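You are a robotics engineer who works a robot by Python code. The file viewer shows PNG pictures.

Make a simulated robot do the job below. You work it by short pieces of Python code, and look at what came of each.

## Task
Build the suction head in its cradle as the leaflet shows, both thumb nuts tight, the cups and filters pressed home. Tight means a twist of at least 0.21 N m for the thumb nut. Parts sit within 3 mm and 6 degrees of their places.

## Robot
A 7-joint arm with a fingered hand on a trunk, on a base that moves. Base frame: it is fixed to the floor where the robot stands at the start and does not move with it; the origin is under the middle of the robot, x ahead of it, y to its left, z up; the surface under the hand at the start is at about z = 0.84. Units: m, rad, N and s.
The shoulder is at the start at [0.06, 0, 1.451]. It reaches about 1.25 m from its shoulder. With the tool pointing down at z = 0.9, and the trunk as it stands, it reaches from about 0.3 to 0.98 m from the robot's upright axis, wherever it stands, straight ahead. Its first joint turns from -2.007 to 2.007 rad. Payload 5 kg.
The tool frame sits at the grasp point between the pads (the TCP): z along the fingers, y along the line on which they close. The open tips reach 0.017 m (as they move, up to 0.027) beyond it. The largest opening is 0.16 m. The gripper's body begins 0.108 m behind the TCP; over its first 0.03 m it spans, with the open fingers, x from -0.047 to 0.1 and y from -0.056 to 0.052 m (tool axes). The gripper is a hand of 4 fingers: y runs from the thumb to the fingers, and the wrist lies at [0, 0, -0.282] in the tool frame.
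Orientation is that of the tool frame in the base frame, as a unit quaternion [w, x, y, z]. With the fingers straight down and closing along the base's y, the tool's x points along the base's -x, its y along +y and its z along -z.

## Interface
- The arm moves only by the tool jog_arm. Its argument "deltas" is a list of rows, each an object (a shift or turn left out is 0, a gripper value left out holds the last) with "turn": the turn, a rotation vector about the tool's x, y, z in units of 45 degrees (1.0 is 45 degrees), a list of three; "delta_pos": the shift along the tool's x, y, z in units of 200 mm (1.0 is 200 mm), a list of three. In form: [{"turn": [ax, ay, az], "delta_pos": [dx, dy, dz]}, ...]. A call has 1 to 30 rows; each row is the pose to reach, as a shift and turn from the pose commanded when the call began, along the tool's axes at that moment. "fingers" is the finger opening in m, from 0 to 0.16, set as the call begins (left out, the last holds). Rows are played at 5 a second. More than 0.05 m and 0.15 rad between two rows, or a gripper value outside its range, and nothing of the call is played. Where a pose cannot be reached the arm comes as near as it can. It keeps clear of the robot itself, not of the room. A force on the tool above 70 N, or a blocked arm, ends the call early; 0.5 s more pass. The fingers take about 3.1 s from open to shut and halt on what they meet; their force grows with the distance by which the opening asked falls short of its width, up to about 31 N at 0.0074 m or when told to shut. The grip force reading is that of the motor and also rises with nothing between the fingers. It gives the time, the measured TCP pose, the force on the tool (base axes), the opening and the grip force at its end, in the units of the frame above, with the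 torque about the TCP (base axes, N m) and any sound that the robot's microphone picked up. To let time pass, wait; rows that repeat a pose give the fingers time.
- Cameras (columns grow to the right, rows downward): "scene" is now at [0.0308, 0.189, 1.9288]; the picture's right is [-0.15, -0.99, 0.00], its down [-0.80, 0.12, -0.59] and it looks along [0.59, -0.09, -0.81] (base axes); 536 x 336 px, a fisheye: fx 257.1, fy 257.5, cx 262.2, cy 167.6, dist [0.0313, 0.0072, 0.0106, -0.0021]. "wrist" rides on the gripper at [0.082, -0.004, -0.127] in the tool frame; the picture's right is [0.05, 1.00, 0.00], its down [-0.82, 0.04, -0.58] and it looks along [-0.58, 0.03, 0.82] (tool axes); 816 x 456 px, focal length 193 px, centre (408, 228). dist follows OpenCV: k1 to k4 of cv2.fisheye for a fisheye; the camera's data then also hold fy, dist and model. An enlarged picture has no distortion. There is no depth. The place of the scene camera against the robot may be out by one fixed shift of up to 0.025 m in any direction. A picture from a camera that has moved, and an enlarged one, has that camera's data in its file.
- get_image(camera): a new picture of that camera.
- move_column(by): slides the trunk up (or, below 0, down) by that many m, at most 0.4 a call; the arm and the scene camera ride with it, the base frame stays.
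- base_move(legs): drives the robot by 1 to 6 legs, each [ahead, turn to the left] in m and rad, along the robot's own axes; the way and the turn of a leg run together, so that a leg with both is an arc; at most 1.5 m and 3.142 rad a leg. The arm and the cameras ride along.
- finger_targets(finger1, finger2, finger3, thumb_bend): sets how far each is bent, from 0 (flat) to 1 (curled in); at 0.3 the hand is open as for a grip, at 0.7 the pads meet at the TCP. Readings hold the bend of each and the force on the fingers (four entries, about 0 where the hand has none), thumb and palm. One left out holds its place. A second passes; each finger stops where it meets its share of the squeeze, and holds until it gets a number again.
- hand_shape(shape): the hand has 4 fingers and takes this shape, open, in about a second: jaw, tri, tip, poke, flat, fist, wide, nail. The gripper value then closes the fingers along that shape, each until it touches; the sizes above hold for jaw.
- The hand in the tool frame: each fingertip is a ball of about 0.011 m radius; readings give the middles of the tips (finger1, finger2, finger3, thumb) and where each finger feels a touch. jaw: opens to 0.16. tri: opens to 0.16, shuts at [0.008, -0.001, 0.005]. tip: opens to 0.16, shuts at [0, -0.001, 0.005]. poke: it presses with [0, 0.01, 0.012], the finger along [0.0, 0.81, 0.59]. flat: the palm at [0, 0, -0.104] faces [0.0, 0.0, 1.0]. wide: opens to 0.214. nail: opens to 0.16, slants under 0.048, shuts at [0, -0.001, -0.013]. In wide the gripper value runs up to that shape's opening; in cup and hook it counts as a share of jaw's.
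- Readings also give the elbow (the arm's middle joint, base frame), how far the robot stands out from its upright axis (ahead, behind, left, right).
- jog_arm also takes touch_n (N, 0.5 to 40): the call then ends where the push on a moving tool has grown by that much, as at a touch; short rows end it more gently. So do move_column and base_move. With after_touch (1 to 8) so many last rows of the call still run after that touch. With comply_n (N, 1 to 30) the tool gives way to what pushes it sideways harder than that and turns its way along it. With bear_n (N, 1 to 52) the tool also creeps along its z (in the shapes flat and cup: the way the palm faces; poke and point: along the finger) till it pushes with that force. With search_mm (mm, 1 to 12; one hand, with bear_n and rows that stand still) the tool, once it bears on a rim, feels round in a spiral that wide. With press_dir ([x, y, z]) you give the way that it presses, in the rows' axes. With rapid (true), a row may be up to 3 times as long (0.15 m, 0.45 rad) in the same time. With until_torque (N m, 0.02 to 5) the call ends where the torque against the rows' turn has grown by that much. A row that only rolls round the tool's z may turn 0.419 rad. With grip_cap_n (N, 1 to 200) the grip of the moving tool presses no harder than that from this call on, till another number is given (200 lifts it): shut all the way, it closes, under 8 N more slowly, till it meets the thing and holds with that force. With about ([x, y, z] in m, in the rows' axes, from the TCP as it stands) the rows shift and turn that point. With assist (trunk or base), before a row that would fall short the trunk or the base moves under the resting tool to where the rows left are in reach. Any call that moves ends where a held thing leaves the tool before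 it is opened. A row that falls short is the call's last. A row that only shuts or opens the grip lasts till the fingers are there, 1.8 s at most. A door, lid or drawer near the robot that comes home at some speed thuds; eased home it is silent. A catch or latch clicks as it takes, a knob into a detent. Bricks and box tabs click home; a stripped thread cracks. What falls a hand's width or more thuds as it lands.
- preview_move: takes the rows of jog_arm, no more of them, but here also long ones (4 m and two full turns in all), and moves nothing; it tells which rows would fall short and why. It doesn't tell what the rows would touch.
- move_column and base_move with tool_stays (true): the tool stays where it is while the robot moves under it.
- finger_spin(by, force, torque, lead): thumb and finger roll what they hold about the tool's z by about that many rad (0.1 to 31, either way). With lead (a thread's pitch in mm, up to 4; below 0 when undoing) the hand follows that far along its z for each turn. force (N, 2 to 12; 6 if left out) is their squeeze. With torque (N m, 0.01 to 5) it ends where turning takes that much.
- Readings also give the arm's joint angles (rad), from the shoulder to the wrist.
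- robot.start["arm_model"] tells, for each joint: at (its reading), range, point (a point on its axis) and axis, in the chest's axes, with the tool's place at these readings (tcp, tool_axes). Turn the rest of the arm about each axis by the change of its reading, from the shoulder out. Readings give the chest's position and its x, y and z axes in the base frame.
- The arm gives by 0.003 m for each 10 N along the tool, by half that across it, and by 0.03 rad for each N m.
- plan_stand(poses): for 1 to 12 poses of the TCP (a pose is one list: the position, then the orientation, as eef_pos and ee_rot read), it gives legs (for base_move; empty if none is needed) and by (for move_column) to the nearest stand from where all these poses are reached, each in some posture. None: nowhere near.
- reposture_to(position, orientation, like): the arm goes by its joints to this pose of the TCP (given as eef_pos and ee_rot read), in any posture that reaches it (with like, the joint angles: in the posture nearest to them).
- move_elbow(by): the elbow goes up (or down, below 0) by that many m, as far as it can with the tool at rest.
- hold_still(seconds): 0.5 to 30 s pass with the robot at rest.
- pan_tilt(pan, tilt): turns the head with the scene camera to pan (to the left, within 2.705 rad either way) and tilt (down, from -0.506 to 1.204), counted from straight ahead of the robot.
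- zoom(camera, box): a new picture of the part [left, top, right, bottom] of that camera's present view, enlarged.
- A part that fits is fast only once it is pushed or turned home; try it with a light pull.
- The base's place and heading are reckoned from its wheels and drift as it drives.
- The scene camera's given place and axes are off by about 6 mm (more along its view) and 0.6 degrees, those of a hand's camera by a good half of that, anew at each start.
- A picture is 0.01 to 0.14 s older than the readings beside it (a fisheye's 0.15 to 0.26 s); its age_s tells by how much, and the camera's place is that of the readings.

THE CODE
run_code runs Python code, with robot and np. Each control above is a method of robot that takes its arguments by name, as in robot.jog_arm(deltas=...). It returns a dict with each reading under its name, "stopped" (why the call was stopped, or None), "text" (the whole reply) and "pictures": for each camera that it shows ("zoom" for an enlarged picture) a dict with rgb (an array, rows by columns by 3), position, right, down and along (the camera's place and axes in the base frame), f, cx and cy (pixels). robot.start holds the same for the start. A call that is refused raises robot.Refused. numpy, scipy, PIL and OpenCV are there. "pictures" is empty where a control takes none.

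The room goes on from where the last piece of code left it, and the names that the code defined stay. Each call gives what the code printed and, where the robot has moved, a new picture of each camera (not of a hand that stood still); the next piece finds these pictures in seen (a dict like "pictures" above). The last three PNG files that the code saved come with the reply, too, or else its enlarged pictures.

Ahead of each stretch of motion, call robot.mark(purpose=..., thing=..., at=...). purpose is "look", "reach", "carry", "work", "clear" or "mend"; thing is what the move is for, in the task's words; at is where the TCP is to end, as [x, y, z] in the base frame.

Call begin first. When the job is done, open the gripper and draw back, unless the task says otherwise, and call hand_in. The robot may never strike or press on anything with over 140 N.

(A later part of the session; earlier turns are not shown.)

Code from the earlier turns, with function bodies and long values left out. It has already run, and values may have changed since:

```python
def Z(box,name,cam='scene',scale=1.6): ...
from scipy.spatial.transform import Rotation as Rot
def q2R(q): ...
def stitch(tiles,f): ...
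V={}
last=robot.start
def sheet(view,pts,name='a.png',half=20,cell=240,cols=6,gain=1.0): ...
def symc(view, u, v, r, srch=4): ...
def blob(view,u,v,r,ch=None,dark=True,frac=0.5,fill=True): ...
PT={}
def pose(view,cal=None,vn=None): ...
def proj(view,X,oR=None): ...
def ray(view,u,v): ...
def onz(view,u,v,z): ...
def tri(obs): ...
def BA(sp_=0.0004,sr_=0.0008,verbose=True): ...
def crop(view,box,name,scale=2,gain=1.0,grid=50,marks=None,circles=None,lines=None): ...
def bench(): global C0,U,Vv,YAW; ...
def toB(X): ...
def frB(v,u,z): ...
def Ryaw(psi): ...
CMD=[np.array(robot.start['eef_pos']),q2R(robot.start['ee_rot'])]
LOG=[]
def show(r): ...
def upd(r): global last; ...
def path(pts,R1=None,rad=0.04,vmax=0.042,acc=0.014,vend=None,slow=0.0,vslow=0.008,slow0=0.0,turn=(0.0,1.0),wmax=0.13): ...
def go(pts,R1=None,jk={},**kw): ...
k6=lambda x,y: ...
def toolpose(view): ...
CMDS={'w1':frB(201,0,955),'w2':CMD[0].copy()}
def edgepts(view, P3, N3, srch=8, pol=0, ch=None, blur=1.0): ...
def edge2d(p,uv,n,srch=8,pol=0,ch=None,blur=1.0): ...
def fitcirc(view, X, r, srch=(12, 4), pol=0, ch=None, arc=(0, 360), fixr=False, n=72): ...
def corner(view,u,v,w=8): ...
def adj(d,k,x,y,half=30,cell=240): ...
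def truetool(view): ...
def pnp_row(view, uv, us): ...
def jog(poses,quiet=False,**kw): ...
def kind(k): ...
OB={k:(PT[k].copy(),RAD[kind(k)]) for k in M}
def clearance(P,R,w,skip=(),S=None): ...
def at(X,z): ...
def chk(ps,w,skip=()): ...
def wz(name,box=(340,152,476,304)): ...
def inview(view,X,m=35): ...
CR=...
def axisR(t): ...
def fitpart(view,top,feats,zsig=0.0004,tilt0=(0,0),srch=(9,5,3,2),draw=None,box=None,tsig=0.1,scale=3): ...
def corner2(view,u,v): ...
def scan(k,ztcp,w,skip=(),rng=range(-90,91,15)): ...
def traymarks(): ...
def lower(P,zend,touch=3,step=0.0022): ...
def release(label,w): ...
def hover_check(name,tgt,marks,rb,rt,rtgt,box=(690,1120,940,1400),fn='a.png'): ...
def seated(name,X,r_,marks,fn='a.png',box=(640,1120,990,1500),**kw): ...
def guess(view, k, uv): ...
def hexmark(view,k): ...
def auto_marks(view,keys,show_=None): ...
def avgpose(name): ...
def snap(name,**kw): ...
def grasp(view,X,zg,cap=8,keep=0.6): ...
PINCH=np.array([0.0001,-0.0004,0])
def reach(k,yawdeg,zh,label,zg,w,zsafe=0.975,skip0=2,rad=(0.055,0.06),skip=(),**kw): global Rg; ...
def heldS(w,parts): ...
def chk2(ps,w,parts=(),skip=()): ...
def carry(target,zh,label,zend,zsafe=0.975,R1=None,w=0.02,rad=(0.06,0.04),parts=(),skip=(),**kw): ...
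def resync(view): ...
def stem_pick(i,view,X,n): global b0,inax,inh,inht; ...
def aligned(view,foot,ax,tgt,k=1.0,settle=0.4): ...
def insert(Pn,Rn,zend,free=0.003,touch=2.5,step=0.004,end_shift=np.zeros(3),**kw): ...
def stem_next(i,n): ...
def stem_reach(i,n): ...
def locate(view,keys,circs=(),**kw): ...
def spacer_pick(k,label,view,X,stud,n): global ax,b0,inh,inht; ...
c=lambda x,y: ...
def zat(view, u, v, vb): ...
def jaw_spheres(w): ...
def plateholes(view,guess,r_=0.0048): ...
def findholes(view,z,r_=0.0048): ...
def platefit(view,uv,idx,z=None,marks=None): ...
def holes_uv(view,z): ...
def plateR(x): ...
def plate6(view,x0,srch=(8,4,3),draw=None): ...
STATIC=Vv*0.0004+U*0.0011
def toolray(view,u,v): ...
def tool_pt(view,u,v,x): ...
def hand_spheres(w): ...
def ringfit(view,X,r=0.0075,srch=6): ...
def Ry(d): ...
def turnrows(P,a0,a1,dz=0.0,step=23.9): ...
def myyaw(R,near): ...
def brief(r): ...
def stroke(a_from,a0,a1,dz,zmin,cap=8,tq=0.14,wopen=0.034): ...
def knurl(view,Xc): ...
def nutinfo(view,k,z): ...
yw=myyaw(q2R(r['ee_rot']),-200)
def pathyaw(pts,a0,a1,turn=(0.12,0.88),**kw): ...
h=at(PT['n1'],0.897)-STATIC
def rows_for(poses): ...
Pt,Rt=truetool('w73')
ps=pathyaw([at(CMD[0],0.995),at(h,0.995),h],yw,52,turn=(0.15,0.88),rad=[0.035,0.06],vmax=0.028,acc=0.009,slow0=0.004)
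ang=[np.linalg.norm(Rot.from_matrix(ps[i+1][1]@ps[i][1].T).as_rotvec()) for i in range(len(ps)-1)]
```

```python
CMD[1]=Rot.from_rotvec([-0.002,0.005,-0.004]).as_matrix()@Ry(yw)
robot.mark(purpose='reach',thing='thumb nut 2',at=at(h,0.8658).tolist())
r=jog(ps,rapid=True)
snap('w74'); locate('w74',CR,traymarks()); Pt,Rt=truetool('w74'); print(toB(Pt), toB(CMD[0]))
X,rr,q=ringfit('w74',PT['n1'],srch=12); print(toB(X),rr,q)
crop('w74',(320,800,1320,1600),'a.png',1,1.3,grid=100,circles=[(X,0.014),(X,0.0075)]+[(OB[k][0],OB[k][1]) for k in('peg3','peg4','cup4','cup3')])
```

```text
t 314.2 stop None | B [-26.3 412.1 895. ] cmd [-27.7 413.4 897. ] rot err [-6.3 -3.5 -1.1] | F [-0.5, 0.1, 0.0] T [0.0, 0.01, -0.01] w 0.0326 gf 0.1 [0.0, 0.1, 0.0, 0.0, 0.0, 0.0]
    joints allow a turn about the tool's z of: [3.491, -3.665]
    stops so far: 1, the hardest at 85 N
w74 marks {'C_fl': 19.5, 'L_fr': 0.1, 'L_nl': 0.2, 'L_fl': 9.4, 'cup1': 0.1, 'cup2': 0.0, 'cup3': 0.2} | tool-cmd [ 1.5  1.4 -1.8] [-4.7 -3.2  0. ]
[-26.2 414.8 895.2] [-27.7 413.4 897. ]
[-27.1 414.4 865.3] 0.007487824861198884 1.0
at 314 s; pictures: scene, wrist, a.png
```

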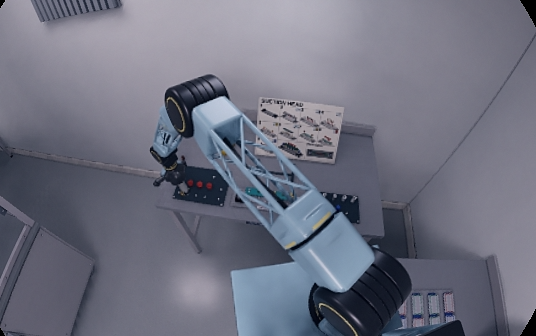

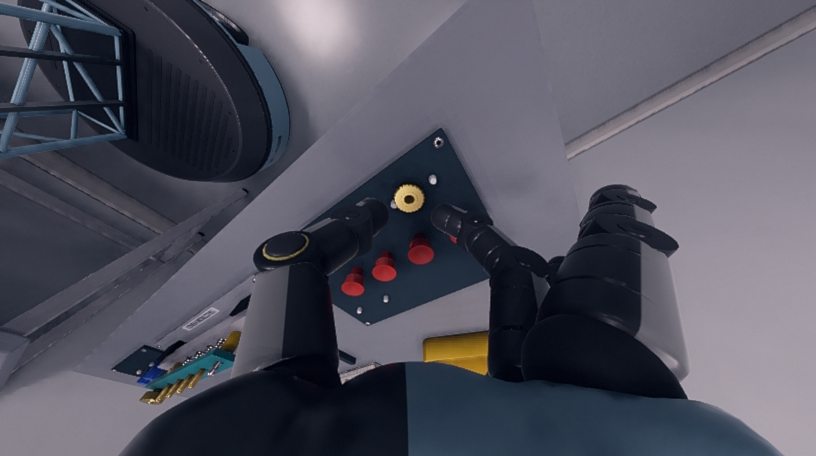

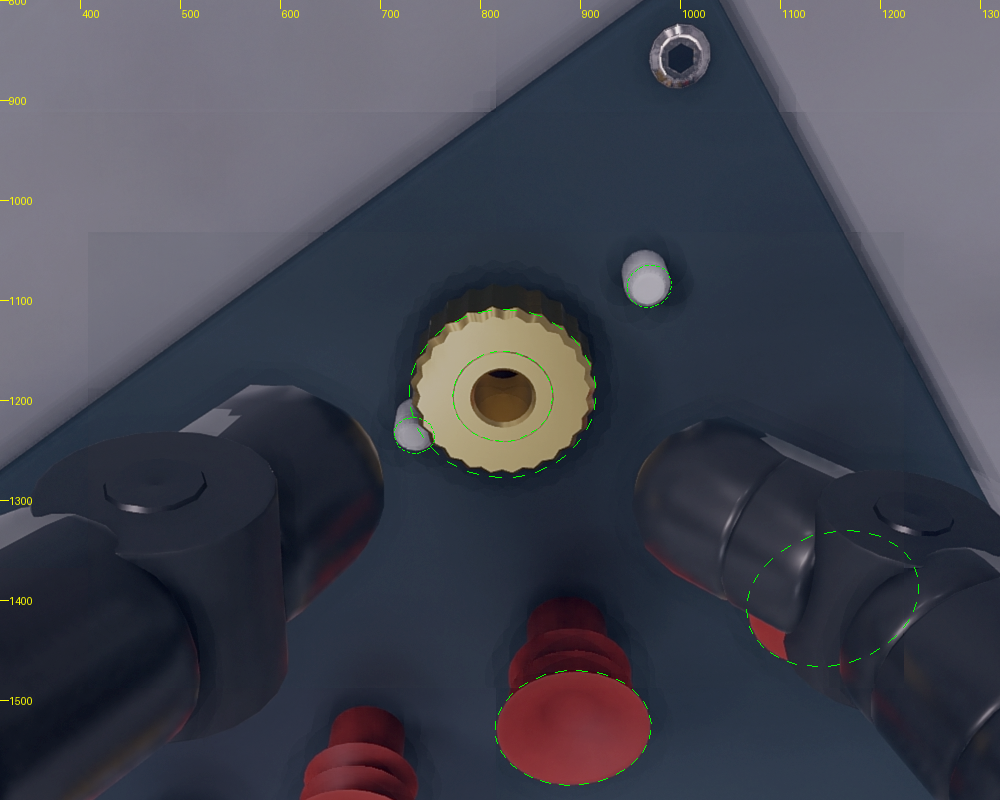

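```python
d=Vv*0.0009+np.array([0,0,-0.002])
CMD[0]=CMD[0]+d; CMDS['w74']=CMDS['w74']+d
CMD[1]=Rot.from_rotvec([-0.004,-0.001,0]).as_matrix()@CMD[1]
Rg=Ry(52)
Pt,Rt=truetool('w74'); off=(Pt-CMDS['w74'])*0.6+STATIC*0.4; off[2]=0
g=at(X,0.8657)-Rg@PINCH-off; print(toB(g),toB(CMD[0]))
ps=path([at(g,0.880),g],Rg,rad=0.004,vmax=0.010,acc=0.006)
r=jog(ps,touch_n=3)
if not r['stopped']: r=jog([(g,Rg)],fingers=0.0,grip_cap_n=8)
```

```text
[-27.3 413.4 865.7] [-26.8 413.4 895. ]
t 315.8 stop None | B [-26.2 414.9 866.2] cmd [-27.3 413.4 865.7] rot err [ 0.9 -2.7 -1.1] | F [-1.1, -0.4, -0.6] T [-0.03, 0.02, 0.02] w 0.0326 gf 0.1 [0.0, 0.0, 0.0, 0.0, 0.1, 0.1]
    joints allow a turn about the tool's z of: [3.491, -3.665]
    stops so far: 1, the hardest at 85 N
t 317.1 stop None | B [-26.2 414.7 866.2] cmd [-27.3 413.4 865.7] rot err [ 0.9 -2.7 -1.1] | F [-0.4, 0.2, 0.6] T [-0.01, 0.03, 0.02] w 0.0237 gf 8.0 [0.0, 7.3, 0.0, 0.0, 7.4, 0.0]
    mean force: [0.02, 0.18, 0.02]
    touch: [-, [0.0, 0.0133, 0.0061], -, [-0.001, -0.0143, 0.0043]]
    joints allow a turn about the tool's z of: [3.491, -3.665]
    stops so far: 1, the hardest at 85 N
at 317 s; pictures: scene, wrist
```

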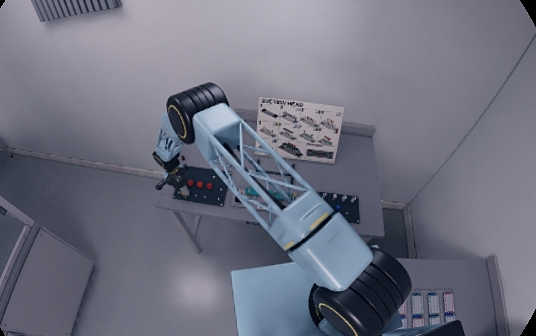

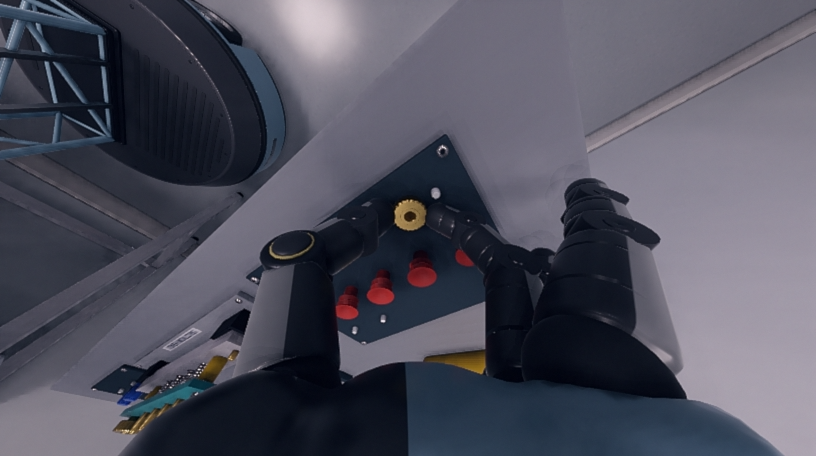

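```python
OB.pop('n1')
snap('w75'); locate('w75',CR,traymarks())
Pt,Rt=truetool('w75'); print(toB(Pt), toB(CMD[0]))
Xn,rr,q=ringfit('w75',X,srch=12); print(toB(Xn),rr,q)
inh=Rt.T@(Xn-Pt); print(inh*1000)
assert q>0.5 and abs(rr-0.0075)<0.0001 and np.abs(inh).max()<0.0012
Rg=Ry(59.5)
tgt=PT['studL']-at(Rg@inh,0)-STATIC
NUTP=[(inh[0],inh[1],inh[2]+0.009,0.0075)]
r=carry(tgt,0.9565,'thumb nut 2',0.941,zsafe=0.982,R1=Rg,w=0.024,parts=NUTP,skip=('studL','peg3','peg4'),rad=(0.05,0.025))
snap('w76'); locate('w76',CR)
Pt,Rt=truetool('w76'); print(toB(Pt), toB(CMD[0]))
Xn=Pt+Rt@inh
crop('w76',(620,1020,1020,1500),'a.png',2,1.5,grid=50,circles=[(Xn,0.0045),(Xn,0.0075),(at(PT['studL'],0.9352),0.004),(at(PT['studL'],0.9205),0.004),(PT['nipL'],0.003)])
crop('w76',(0,700,1300,2100),'b.png',0.7,1.3,grid=100,circles=[(at(PT[k],0.941),0.003) for k in('p1','p2','p3','p4')]+[(PT['nipL'],0.003)])
```

```text
w75 marks {'C_fl': 19.4, 'L_fr': 0.2, 'L_nl': 0.2, 'L_fl': 34.6, 'cup1': 0.1, 'cup2': 0.0, 'cup3': 0.2, 'cup4': 0.1} | tool-cmd [1.4 1.8 0.8] [ 3.  -3.6 -0.5]
[-25.9 415.2 866.5] [-27.3 413.4 865.7]
[-26.2 415.3 865.3] 0.007526983038807001 0.8222222222222222
[ 0.3374 -0.0564  1.1781]
16 rows, clearance (np.float64(11.2), 'stem_p1', 14.0)
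t 321.6 stop None | B [ -0.1  97.1 956.4] cmd [  0.4  95.3 956.5] rot err [ 1.8 -0.8 -3.2] | F [-0.8, 0.3, -0.1] T [0.01, -0.01, 0.01] w 0.0233 gf 7.9 [0.0, 7.1, 0.0, 0.0, 7.1, 0.1]
    touch: [-, [0.0002, 0.0144, 0.0061], -, [0.0, -0.0125, 0.0041]]
    joints allow a turn about the tool's z of: [4.538, -3.665]
    stops so far: 1, the hardest at 85 N
w76 marks {'lab_nl': 0.4, 'lab_fl': 0.4, 'lab_nr': 0.2, 'lab_fr': 0.2, 'C_fr': 11.1, 'C_nl': 0.2, 'C_fl': 0.2, 'L_nr': 0.4, 'L_fr': 0.2} | tool-cmd [0.  2.5 0.7] [ 0.4 -0.4 -3. ]
[  0.4  97.8 957.2] [  0.4  95.3 956.5]
at 322 s; pictures: scene, wrist, a.png, b.png
```

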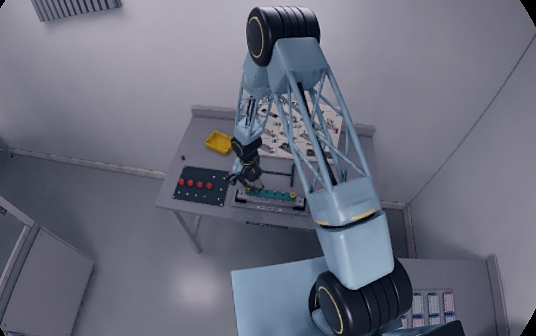

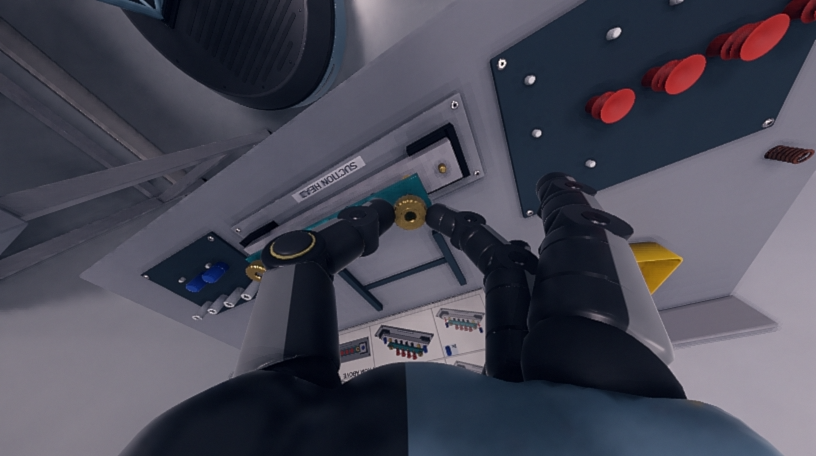

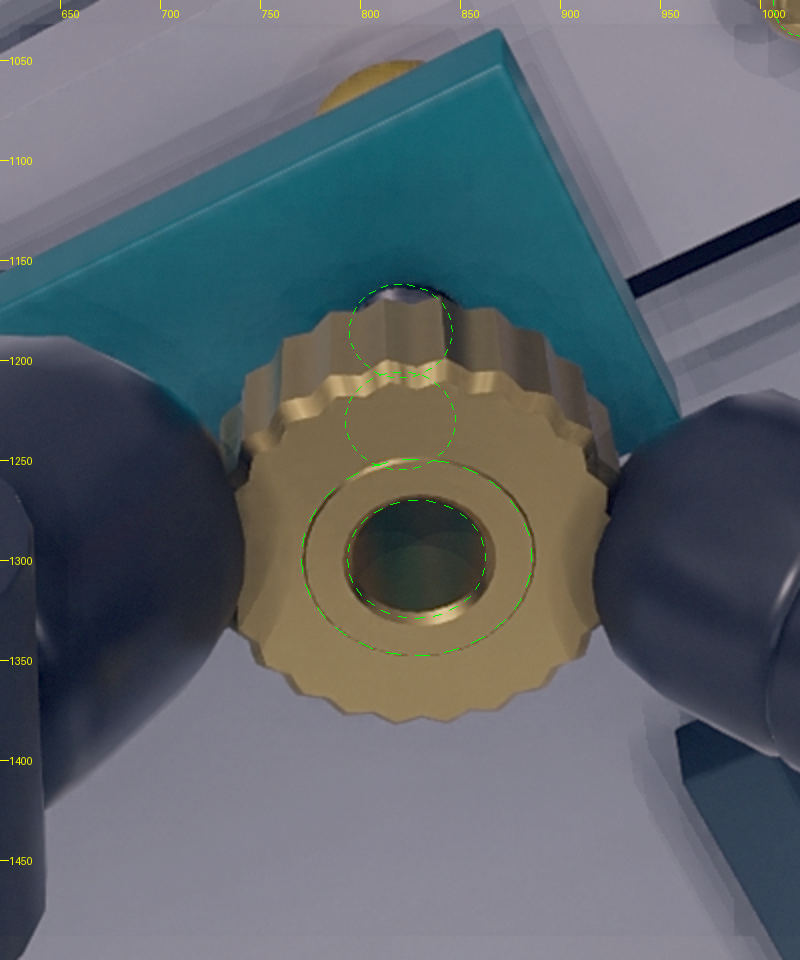

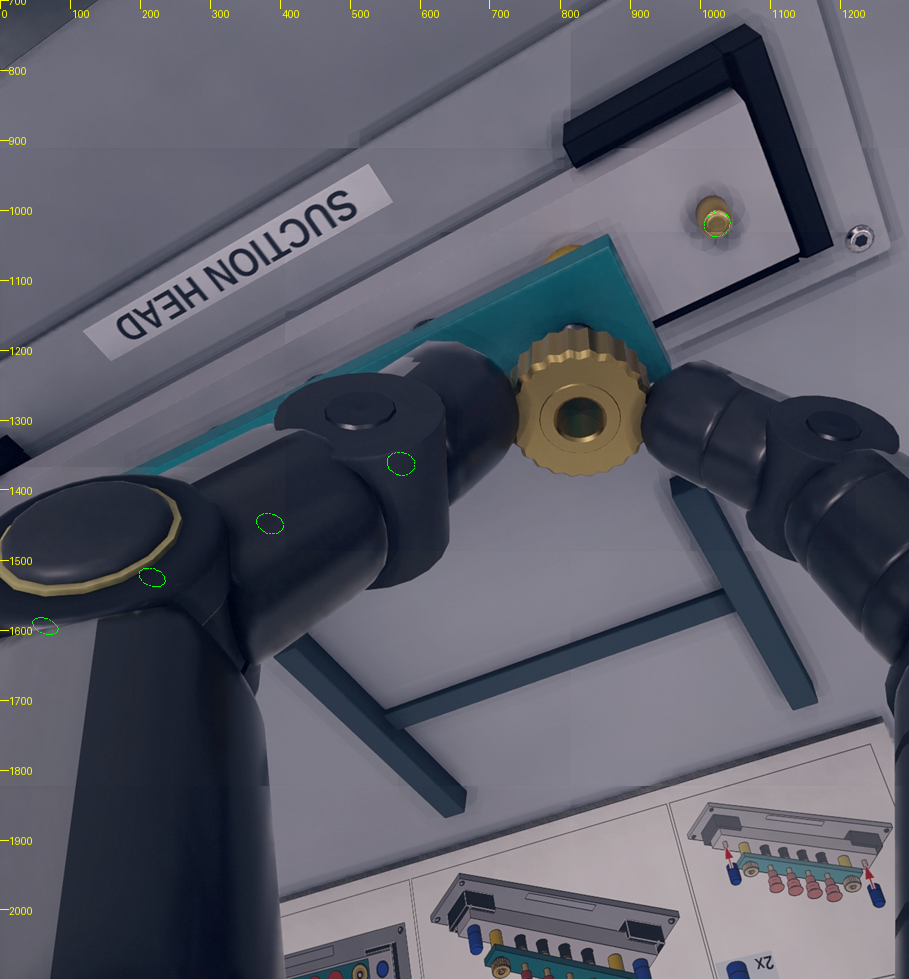

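```python
ax=-Rt[:,2]; foot=Xn-ax*0.0158; print(toB(Xn),toB(foot),ax)
Pn,Rn=aligned('w76',foot,ax,PT['studL'],settle=0.3); print(toB(Pn))
r=insert(Pn,Rn,0.9395,free=0.003,touch=2.5,step=0.002)
snap('w77'); locate('w77',CR)
Pt,Rt=truetool('w77'); print(toB(Pt), toB(CMD[0]))
Xr=nutinfo('w77','studL',0.9412)
crop('w77',(690,1160,960,1430),'a.png',3.5,1.8,grid=20)
```

```text
[  0.1  97.9 956. ] [  0.1  98.  940.2] [-0.0004 -0.0004  1.    ]
[  0.7  94.3 956.5]
t 324.1 stop stopped in row 10: the force on the tool changed by as much as was asked; the commanded pose now lies on the row's line, as far along as the tool got | B [  0.3  96.  942.2] cmd [  0.7  94.3 942.2] rot err [ 3.3 -3.8 -3.2] | F [0.5, -0.6, 0.5] T [0.0, -0.01, 0.02] w 0.0235 gf 8.2 [0.1, 7.7, 0.0, 0.0, 7.8, 0.1]
    touch: [-, [-0.0002, 0.0124, 0.0055], -, [-0.0014, -0.0139, 0.0047]]
    joints allow a turn about the tool's z of: [4.538, -3.665]
    stops so far: 1, the hardest at 85 N
    stopped in row 10: the force on the tool changed by as much as was asked; the commanded pose now lies on the row's line, as far along as the tool got
w77 marks {'lab_nl': 0.5, 'lab_fl': 0.4, 'lab_nr': 0.1, 'lab_fr': 0.3, 'C_nl': 0.2, 'C_fl': 0.3, 'L_nr': 0.3, 'L_fr': 0.3} | tool-cmd [0.3 2.1 0.2] [ 2.2 -0.7 -2.8]
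[  1.   96.4 942.4] [  0.7  94.3 942.2]
w77 [  0.9  96.3 941.2] 7.519 0.83 [(24, 10.5, np.float64(3.7)), (24, 10.9, np.float64(9.8)), (21, 10.1, np.float64(3.0))]
at 324 s; pictures: scene, wrist, a.png
```

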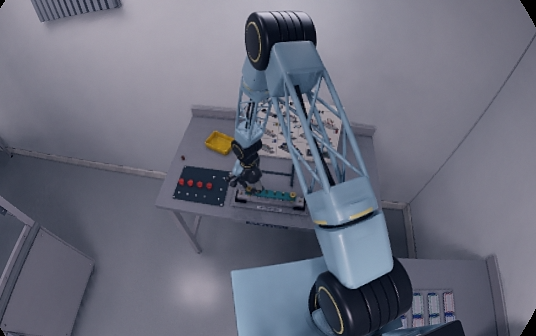

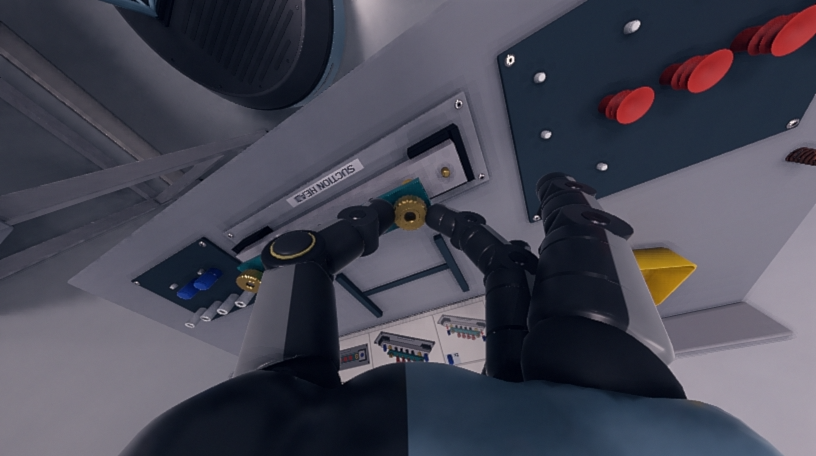

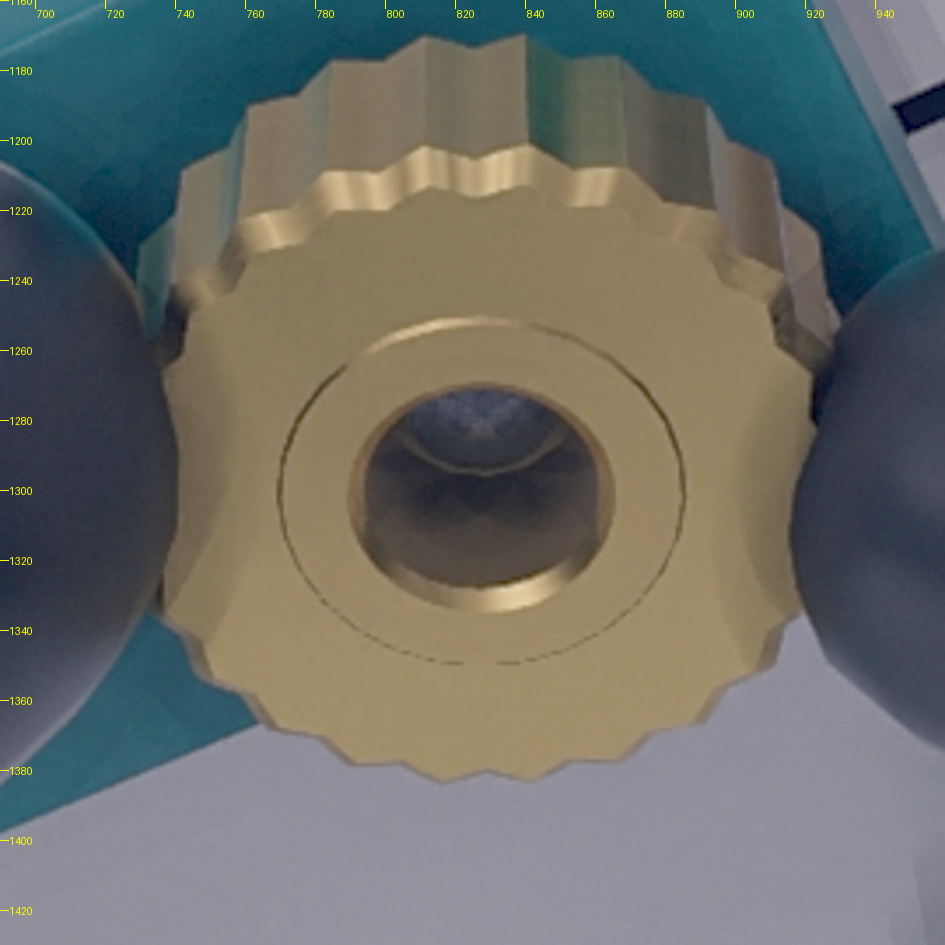

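```python
SECT=0
robot.mark(purpose='work',thing='thumb nut 2',at=at(CMD[0],0.9362).tolist())
P=CMD[0].copy()+U*0.0004-Vv*0.0002
r=jog(turnrows(P,59.5,-60,-0.0012),quiet=True,until_torque=0.14); brief(r)
def stroke(a_from,a0,a1,zback,dz,zmin,cap=9,tq=0.14,wopen=0.033):
    P=CMD[0].copy(); zb=max(zback,zmin-P[2])
    r=jog([(P,CMD[1])]+turnrows(P,a_from,a0,zb,step=23.95),quiet=True,fingers=wopen); P=CMD[0].copy()
    dz=max(dz,zmin-P[2])
    r=jog([(P,CMD[1])]+turnrows(P,a0,a1,dz,step=23.95),quiet=True,fingers=0.0,grip_cap_n=cap,until_torque=tq); brief(r)
    return r
for i in range(4):
    if r['stopped']: break
    r=stroke(-60,59.5,-60,-0.0012 if i==0 else 0,-0.00045,0.9362)
snap('w78'); locate('w78',CR)
Pt,Rt=truetool('w78'); print(toB(Pt), toB(CMD[0]))
Xr=nutinfo('w78','studL',0.939)
crop('w78',(690,1160,960,1430),'a.png',3.5,1.8,grid=20)
```

```text
t 325.6 stop None [ -0.9  95.8 940.8] yaw -60.8 F [-0.2, -0.3, 2.7] T [0.0, -0.01, 0.03] w 0.0235 [0.0, 7.8, 0.0, 0.1, 7.5, 0.1] [] [-0.386, 1.016, -0.147, 1.939, 0.599, 0.229, 1.077]
t 330.7 stop None [ -0.4  95.8 938.3] yaw -60.9 F [2.3, 0.5, 0.6] T [-0.06, -0.03, 0.07] w 0.0235 [0.0, 8.5, 0.1, 0.0, 7.8, 0.0] [] [-0.398, 1.023, -0.157, 1.936, 0.625, 0.23, 1.059]
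t 335.6 stop None [  1.2  95.5 937.9] yaw -60.8 F [3.6, -1.1, 0.2] T [-0.04, 0.02, 0.03] w 0.0235 [0.1, 8.5, 0.0, 0.0, 6.8, 0.0] [] [-0.386, 1.019, -0.143, 1.937, 0.576, 0.223, 1.101]
t 340.4 stop None [  1.3  95.3 937.6] yaw -60.6 F [-0.1, 0.0, 0.2] T [-0.03, 0.01, 0.05] w 0.0231 [0.1, 8.0, 0.1, 0.1, 7.6, 0.1] [] [-0.387, 1.021, -0.148, 1.936, 0.604, 0.229, 1.073]
t 345.2 stop None [ -0.1  95.7 936.5] yaw -60.4 F [-0.3, -0.3, 0.0] T [-0.02, 0.01, 0.02] w 0.0222 [0.1, 8.8, 0.0, 0.0, 8.1, 0.1] [] [-0.386, 1.023, -0.148, 1.936, 0.623, 0.227, 1.049]
w78 marks {'lab_nl': 12.3, 'lab_fl': 14.7, 'lab_nr': 8.6, 'lab_fr': 7.8, 'C_nr': 19.3, 'C_nl': 0.3, 'C_fl': 0.3, 'L_nr': 0.3} | tool-cmd [-0.3  1.2 -0.3] [5.8 0.2 5.2]
[  0.1  95.9 937.7] [  0.5  94.7 938. ]
w78 [ -0.3  96.  939. ] 7.531 0.98 [(23, 4.0, np.float64(2.2)), (24, 3.5, np.float64(27.1)), (24, 3.5, np.float64(13.6))]
at 345 s; pictures: scene, wrist, a.png
```

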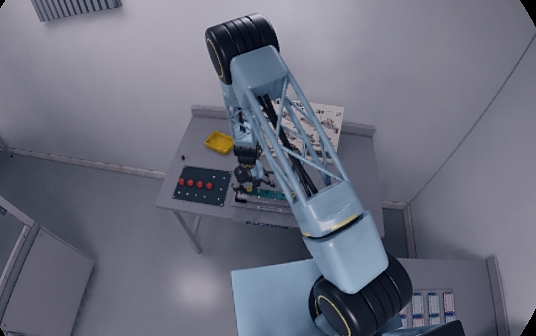

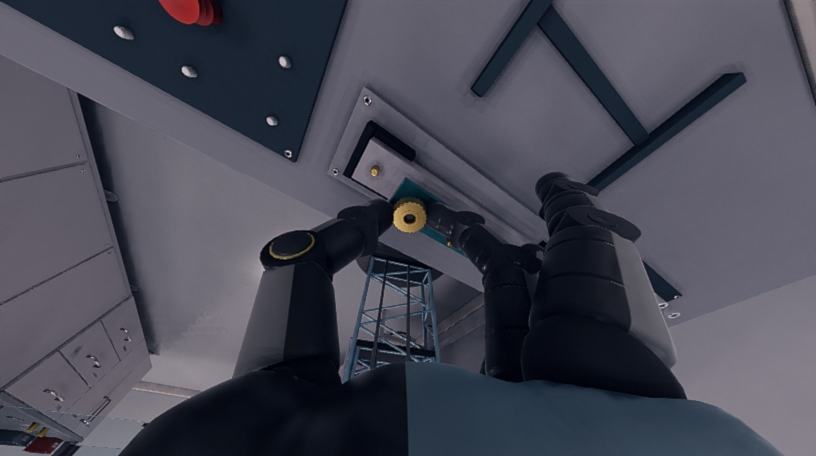

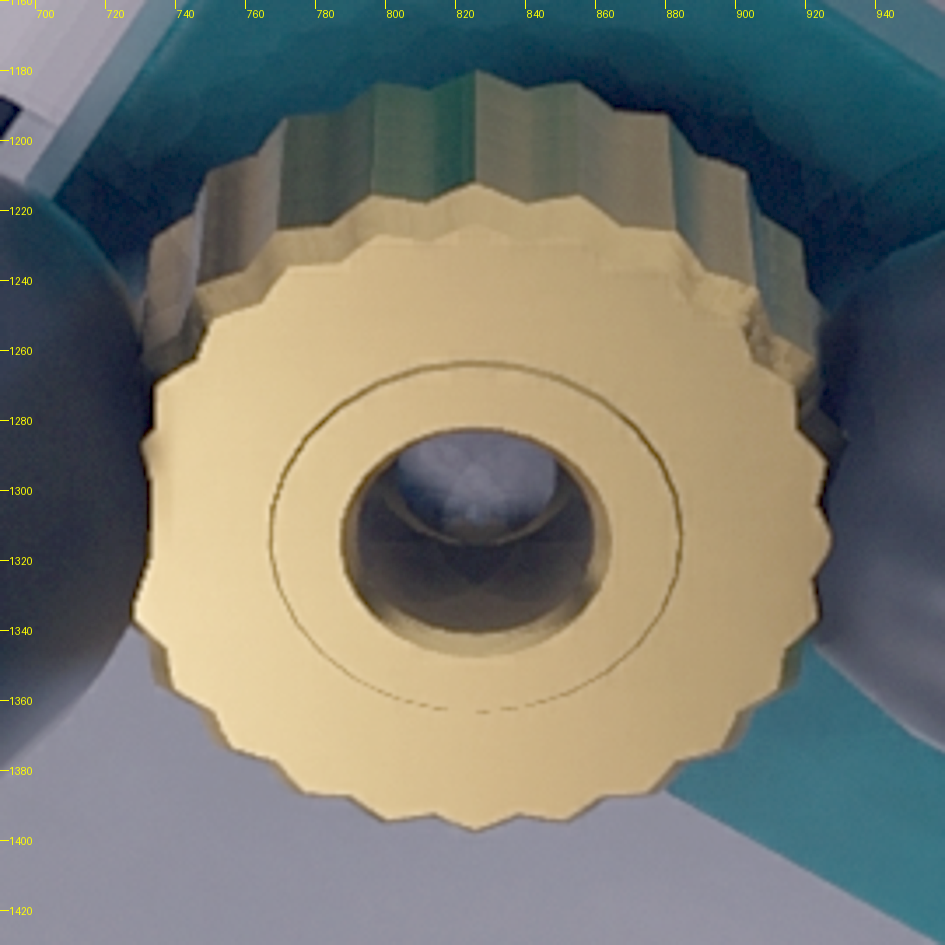

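```python
for i in range(7):
    r=stroke(-60,59.5,-60,0,-0.0003,0.9363)
    if r['stopped']: break
yw=myyaw(q2R(r['ee_rot']),0)
if r['stopped']: CMD[0]=np.array(r['eef_pos']); CMD[1]=Ry(yw)
snap('w79'); locate('w79',CR)
Pt,Rt=truetool('w79'); print(toB(Pt), toB(CMD[0]))
Xr=nutinfo('w79','studL',0.937)
crop('w79',(690,1160,960,1430),'a.png',3.5,1.8,grid=20)
```

```text
t 350.4 stop None [  0.4  95.  937.1] yaw -60.5 F [-0.6, -0.8, -0.2] T [-0.02, -0.02, 0.03] w 0.0239 [0.1, 7.9, 0.0, 0.0, 7.7, 0.0] [] [-0.379, 1.021, -0.134, 1.939, 0.574, 0.213, 1.096]
t 355.3 stop None [ -0.2  95.2 937.2] yaw -60.2 F [-0.5, 0.0, 0.2] T [-0.03, -0.02, 0.0] w 0.0241 [0.1, 7.7, 0.1, 0.0, 7.8, 0.0] [] [-0.38, 1.025, -0.14, 1.936, 0.599, 0.222, 1.068]
t 360.2 stop None [ -0.   94.7 937.5] yaw -60.4 F [-0.2, -0.5, 0.5] T [0.01, -0.04, 0.02] w 0.0213 [0.1, 6.5, 0.0, 0.0, 5.9, 0.1] [] [-0.391, 1.028, -0.152, 1.934, 0.623, 0.229, 1.052]
t 365.0 stop None [ -1.   95.5 935.6] yaw -60.6 F [-1.3, -3.1, 0.2] T [-0.09, 0.0, -0.01] w 0.0196 [0.0, 7.9, 0.1, 0.0, 6.2, 0.0] [] [-0.382, 1.025, -0.141, 1.934, 0.585, 0.227, 1.089]
t 369.8 stop None [  0.4  95.8 935.3] yaw -60.5 F [-0.6, -0.3, -0.1] T [-0.01, 0.0, 0.02] w 0.0199 [0.0, 7.8, 0.0, 0.1, 7.0, 0.0] [] [-0.389, 1.026, -0.15, 1.934, 0.611, 0.229, 1.065]
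t 374.5 stop None [ -0.1  96.6 934.7] yaw -60.3 F [-1.5, -0.8, 0.4] T [-0.04, -0.01, 0.04] w 0.0243 [0.0, 6.0, 0.0, 0.1, 5.8, 0.0] [] [-0.386, 1.028, -0.143, 1.934, 0.602, 0.22, 1.068]
t 379.4 stop stopped in row 3: the torque grew by the amount asked; the commanded pose is now the measured one [ -1.  103.4 940.1] yaw 31.9 F [-0.2, 1.0, -0.5] T [-0.03, 0.01, -0.01] w 0.0007 [0.0, 0.0, 0.1, 0.1, 0.0, 0.1] [] [-0.229, 1.014, 0.047, 1.934, -0.138, 0.185, 0.127]
w79 marks {'lab_nl': 0.2, 'lab_fl': 0.4, 'lab_nr': 9.5, 'lab_fr': 22.1, 'C_nr': 41.5, 'C_fr': 5.3, 'C_nl': 0.5, 'C_fl': 0.6, 'R_nl': 19.7, 'R_fl': 25.5, 'L_nr': 7.4} | tool-cmd [-0.1  1.2 -0.4] [15.1 -6.3 -3.3]
[ -1.2 104.6 939.7] [ -1.  103.4 940.1]
w79 [ -1.4  98.4 937. ] 6.957 0.46 [(24, 1.5, np.float64(1.0)), (24, 1.1, np.float64(1.0)), (24, 1.0, np.float64(0.9))]
at 380 s; pictures: scene, wrist, a.png
```

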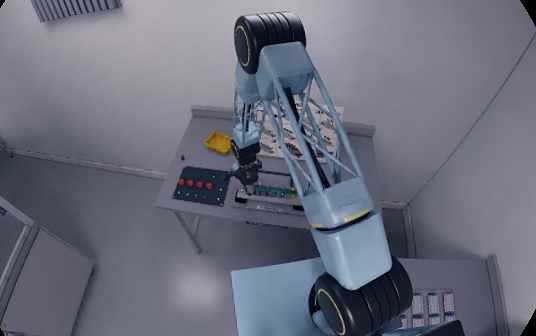

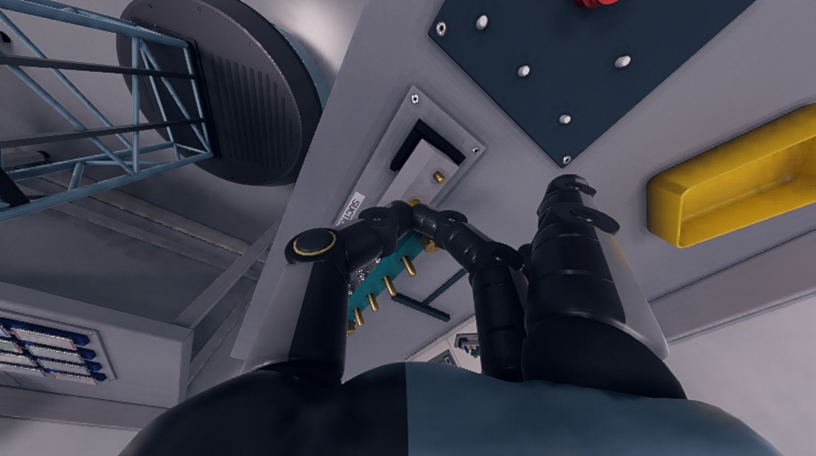

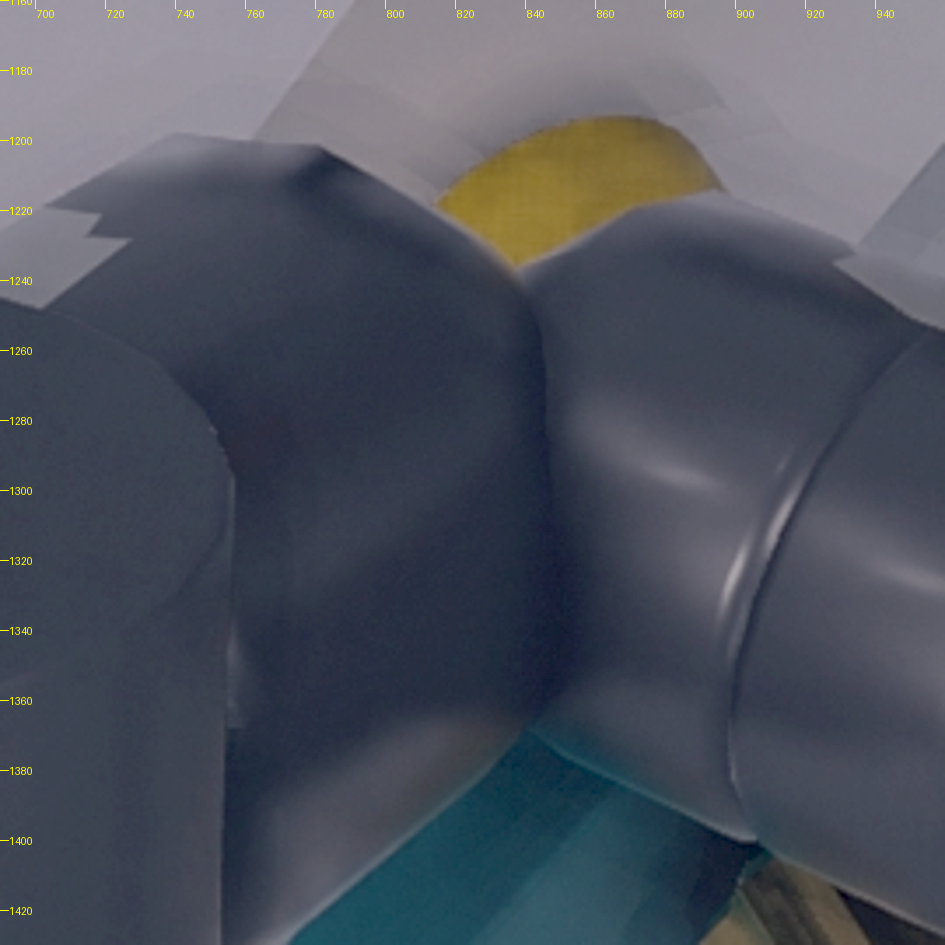

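```python
print(r['text'])
print(LOG[-2]['text'])
Z([225,165,320,225],'c.png',scale=2)
crop('w79',(200,400,1500,2200),'b.png',0.7,1.5,grid=100)
```

```text
t: 379.4
eef_pos: [0.6181, 0.1584, 0.9401]
ee_rot: [-0.002, 0.609, 0.793, 0.008]
contact_force: [-0.2, 1.0, -0.5]
torque: [-0.03, 0.01, -0.01]
gripper_width: 0.0007
gripper_force: 8.9
shape: tip
bend: [0.14, 0.72, 0.13, 0.72]
finger forces: [0.0, 0.0, 0.1, 0.1, 0.0, 0.1]
fingertips: [[0.0301, 0.1091, -0.002], [0.0002, 0.0069, 0.0043], [-0.0293, 0.1115, -0.0047], [-0.0003, -0.0087, 0.0021]]
joint angles: [-0.229, 1.014, 0.047, 1.934, -0.138, 0.185, 0.127]
elbow: [0.4954, 0.1024, 1.6666]
joints allow a turn about the tool's z of: [4.014, -4.014]
trunk travel left (down, up): [-0.793, 0.197]
robot x, y, heading: [0.0029, -0.0007, -0.005]
stands out: [0.751, 0.31, 0.35, 0.35]
chest position: [0.0001, 0.001, 1.438]
chest axes: [[1.0, -0.0015, 0.0], [0.0015, 1.0, -0.0008], [0.0, 0.0008, 1.0]]
head pan, tilt: [-0.155, 0.935]
stops so far: 1, the hardest at 85 N
stopped in row 3: the torque grew by the amount asked; the commanded pose is now the measured one
t: 377.1
eef_pos: [0.6143, 0.1534, 0.9374]
ee_rot: [0.001, 0.398, 0.917, 0.0]
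contact_force: [-4.3, 3.3, 2.0]
torque: [0.0, 0.11, -0.18]
gripper_width: 0.0324
gripper_force: 0.1
shape: tip
bend: [0.02, 0.61, 0.03, 0.62]
finger forces: [0.0, 0.1, 0.1, 0.1, 0.4, 0.1]
fingertips: [[0.031, 0.124, -0.0141], [0.0001, 0.0288, 0.0065], [-0.0302, 0.1216, -0.0115], [0.0003, -0.03, 0.0049]]
touch: [-, -, -, [-0.0076, -0.0342, 0.0195]]
joint angles: [-0.197, 1.021, 0.084, 1.939, -0.374, 0.194, -0.141]
elbow: [0.4996, 0.0919, 1.6613]
joints allow a turn about the tool's z of: [4.538, -3.665]
trunk travel left (down, up): [-0.792, 0.198]
robot x, y, heading: [0.0028, -0.0007, -0.004]
stands out: [0.742, 0.31, 0.35, 0.35]
chest position: [-0.0002, 0.0005, 1.4381]
chest axes: [[1.0, 0.0004, 0.0002], [-0.0004, 1.0, -0.0004], [-0.0002, 0.0004, 1.0]]
head pan, tilt: [-0.154, 0.935]
stops so far: 1, the hardest at 85 N
at 382 s; pictures: c.png, b.png
```

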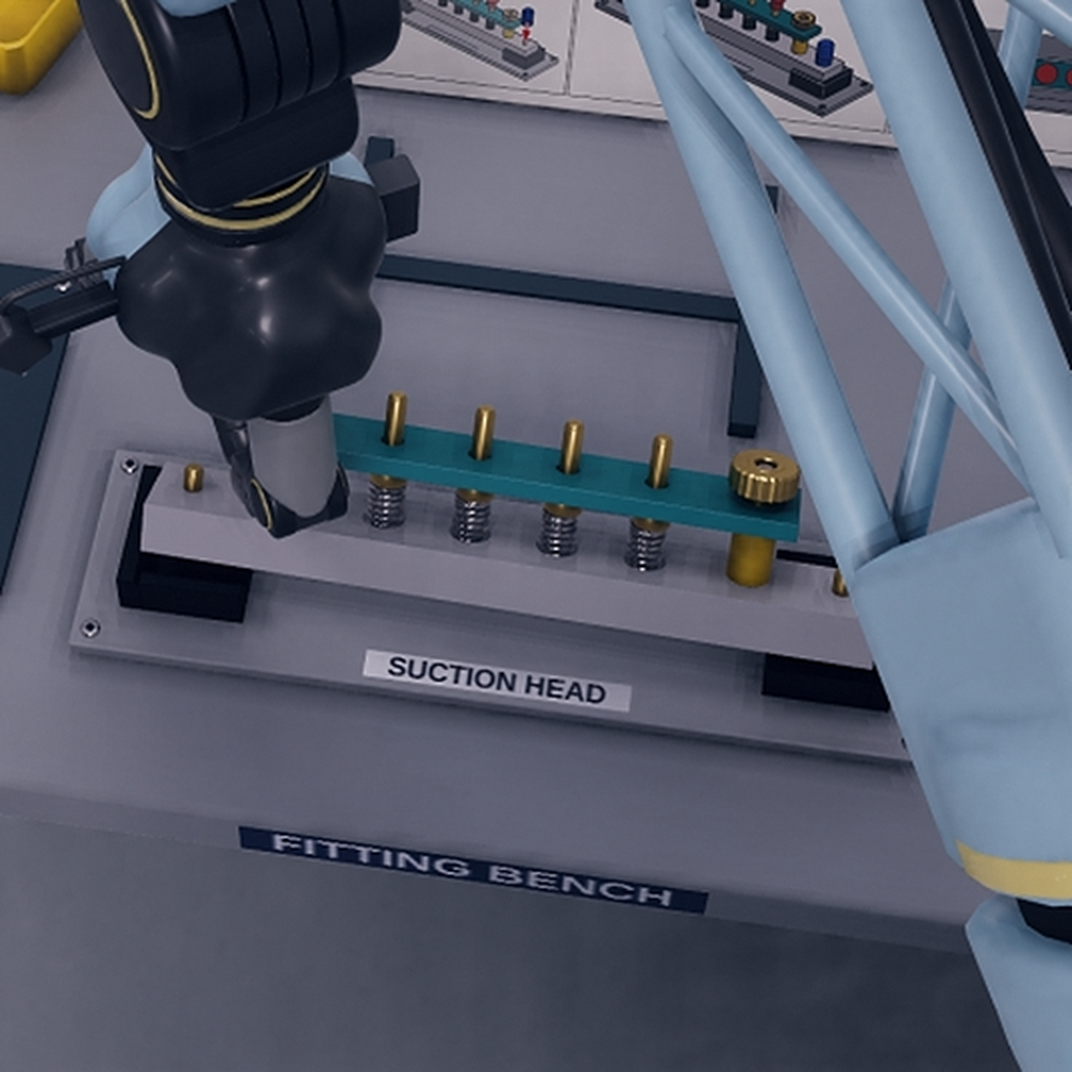

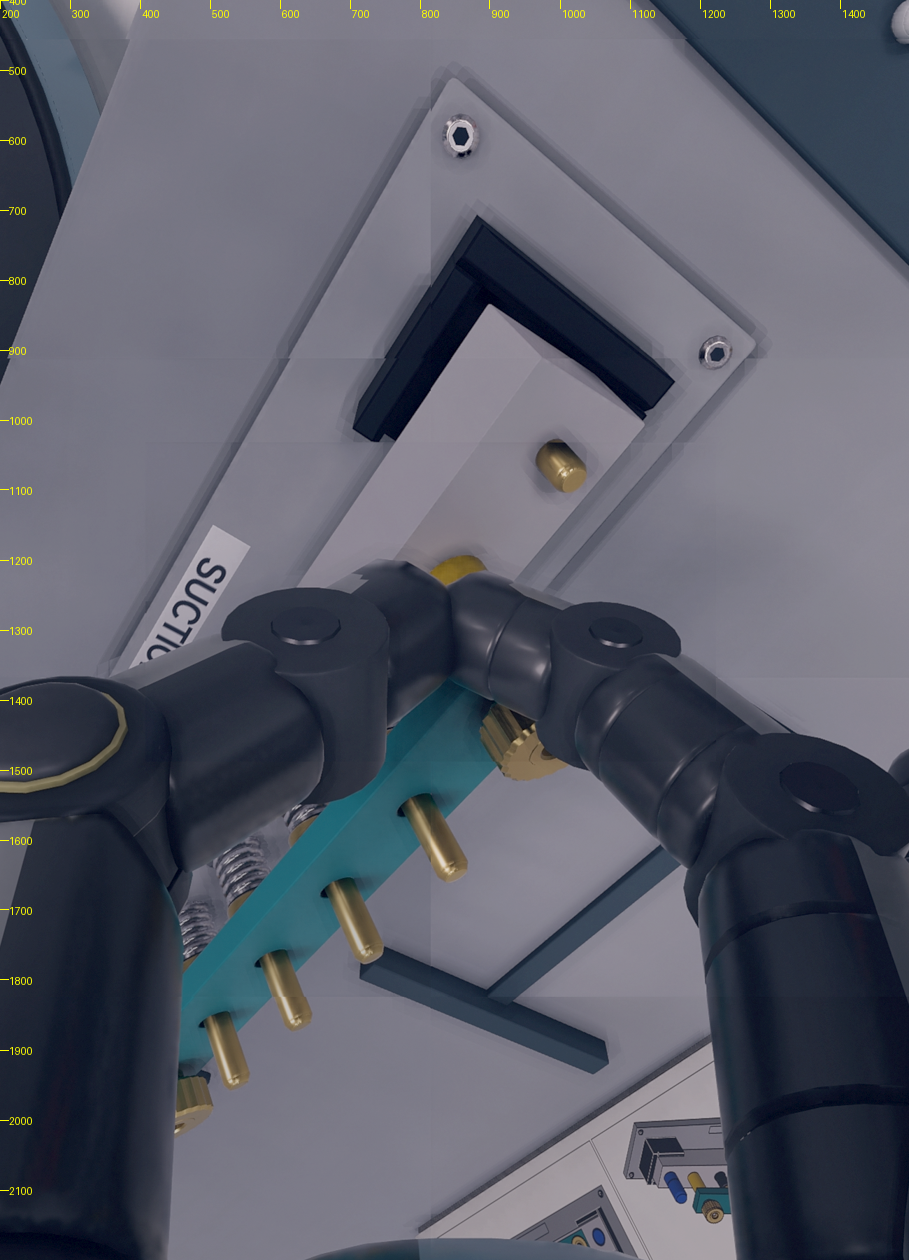

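```python
snap('w80'); locate('w80',['lab_nl','lab_fl','C_nl','C_fl','L_nr','L_fr'])
d=np.abs(V['w80']['rgb'].astype(float)-V['w79']['rgb']).mean(2); print(d.mean(), np.percentile(d,99.9))
crop('w80',(650,650,1250,1300),'a.png',1.6,2.0,grid=50)
crop('w80',(400,1200,1250,2100),'b.png',1.15,1.6,grid=50)
Z([236,176,276,212],'c.png',scale=2)
for l in LOG[-16:]: print(l['t'],toB(l['eef_pos']),l['contact_force'],l['torque'],l['gripper_width'],l.get('touch'))
print(PT.keys())
```

```text
w80 marks {'lab_nl': 0.4, 'lab_fl': 0.2, 'C_nl': 0.1, 'C_fl': 0.3, 'L_nr': 0.2} | tool-cmd [0.6 0.8 0.2] [14.9 -6.5 -4.9]
8.181467237845432 116.33333333333333
343.0 [ -0.4  96.4 937.9] [-0.5, 0.5, -0.3] [-0.02, 0.0, 0.01] 0.0314 None
345.2 [ -0.1  95.7 936.5] [-0.3, -0.3, 0.0] [-0.02, 0.01, 0.02] 0.0222 [None, [-0.0001, 0.0136, 0.0052], None, [0.0008, -0.0143, 0.0043]]
347.8 [  1.1  96.  939.4] [0.1, 0.3, 0.4] [0.03, -0.03, -0.01] 0.0332 None
350.4 [  0.4  95.  937.1] [-0.6, -0.8, -0.2] [-0.02, -0.02, 0.03] 0.0239 [None, [-0.0015, 0.0145, 0.0057], None, [0.0012, -0.0125, 0.0047]]
353.0 [  0.6  95.4 936.9] [0.3, 0.1, -0.5] [0.0, 0.02, -0.04] 0.0322 None
355.3 [ -0.2  95.2 937.2] [-0.5, 0.0, 0.2] [-0.03, -0.02, 0.0] 0.0241 [None, [-0.0009, 0.0139, 0.006], None, [0.001, -0.014, 0.0038]]
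357.9 [ -0.3  95.9 937.4] [0.4, 0.3, -0.3] [-0.01, 0.0, -0.02] 0.0322 None
360.2 [ -0.   94.7 937.5] [-0.2, -0.5, 0.5] [0.01, -0.04, 0.02] 0.0213 [None, [-0.0016, 0.0124, 0.0067], None, [0.0014, -0.0139, 0.0028]]
362.8 [ -0.9  96.  936.1] [1.1, 0.2, 0.6] [0.04, 0.02, -0.03] 0.0327 None
365.0 [ -1.   95.5 935.6] [-1.3, -3.1, 0.2] [-0.09, 0.0, -0.01] 0.0196 [None, [-0.0016, 0.0132, 0.0061], None, [0.0013, -0.0137, 0.0038]]
367.8 [ -1.   96.4 935.7] [0.3, -0.3, 0.4] [0.0, 0.0, -0.03] 0.034 None
369.8 [  0.4  95.8 935.3] [-0.6, -0.3, -0.1] [-0.01, 0.0, 0.02] 0.0199 [None, [-0.0002, 0.0118, 0.0048], None, [-0.0006, -0.013, 0.0038]]
372.4 [  0.4  95.3 935.7] [0.2, 0.6, -0.1] [-0.02, 0.0, -0.02] 0.0341 None
374.5 [ -0.1  96.6 934.7] [-1.5, -0.8, 0.4] [-0.04, -0.01, 0.04] 0.0243 [None, [-0.0013, 0.0124, 0.005], None, [0.0012, -0.0136, 0.0025]]
377.1 [ -3.2  97.5 937.4] [-4.3, 3.3, 2.0] [0.0, 0.11, -0.18] 0.0324 [None, None, None, [-0.0076, -0.0342, 0.0195]]
379.4 [ -1.  103.4 940.1] [-0.2, 1.0, -0.5] [-0.03, 0.01, -0.01] 0.0007 None
dict_keys(['C_fl', 'C_fr', 'C_nl', 'C_nr', 'L_fl', 'L_fr', 'L_nl', 'L_nr', 'P1', 'P2', 'P3', 'P4', 'P5', 'P6', 'R_fl', 'R_fr', 'R_nl', 'R_nr', 'b0_fr', 'b0_nr', 'b0_p1', 'b0_p2', 'b0_p3', 'b0_p4', 'b0_studL', 'lab_fl', 'lab_fr', 'lab_nl', 'lab_nr', 'p1', 'p2', 'p3', 'p4', 'spA', 'spB', 'spC', 'spD', 'sc1', 'sc2', 'n1', 'n2', 'cup1', 'cup2', 'cup3', 'cup4', 'st1', 'st2', 'st3', 'st4', 'f1', 'f2', 'studL', 'nipL', 'studR', 'nipR'])
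at 382 s; pictures: a.png, b.png, c.png
```

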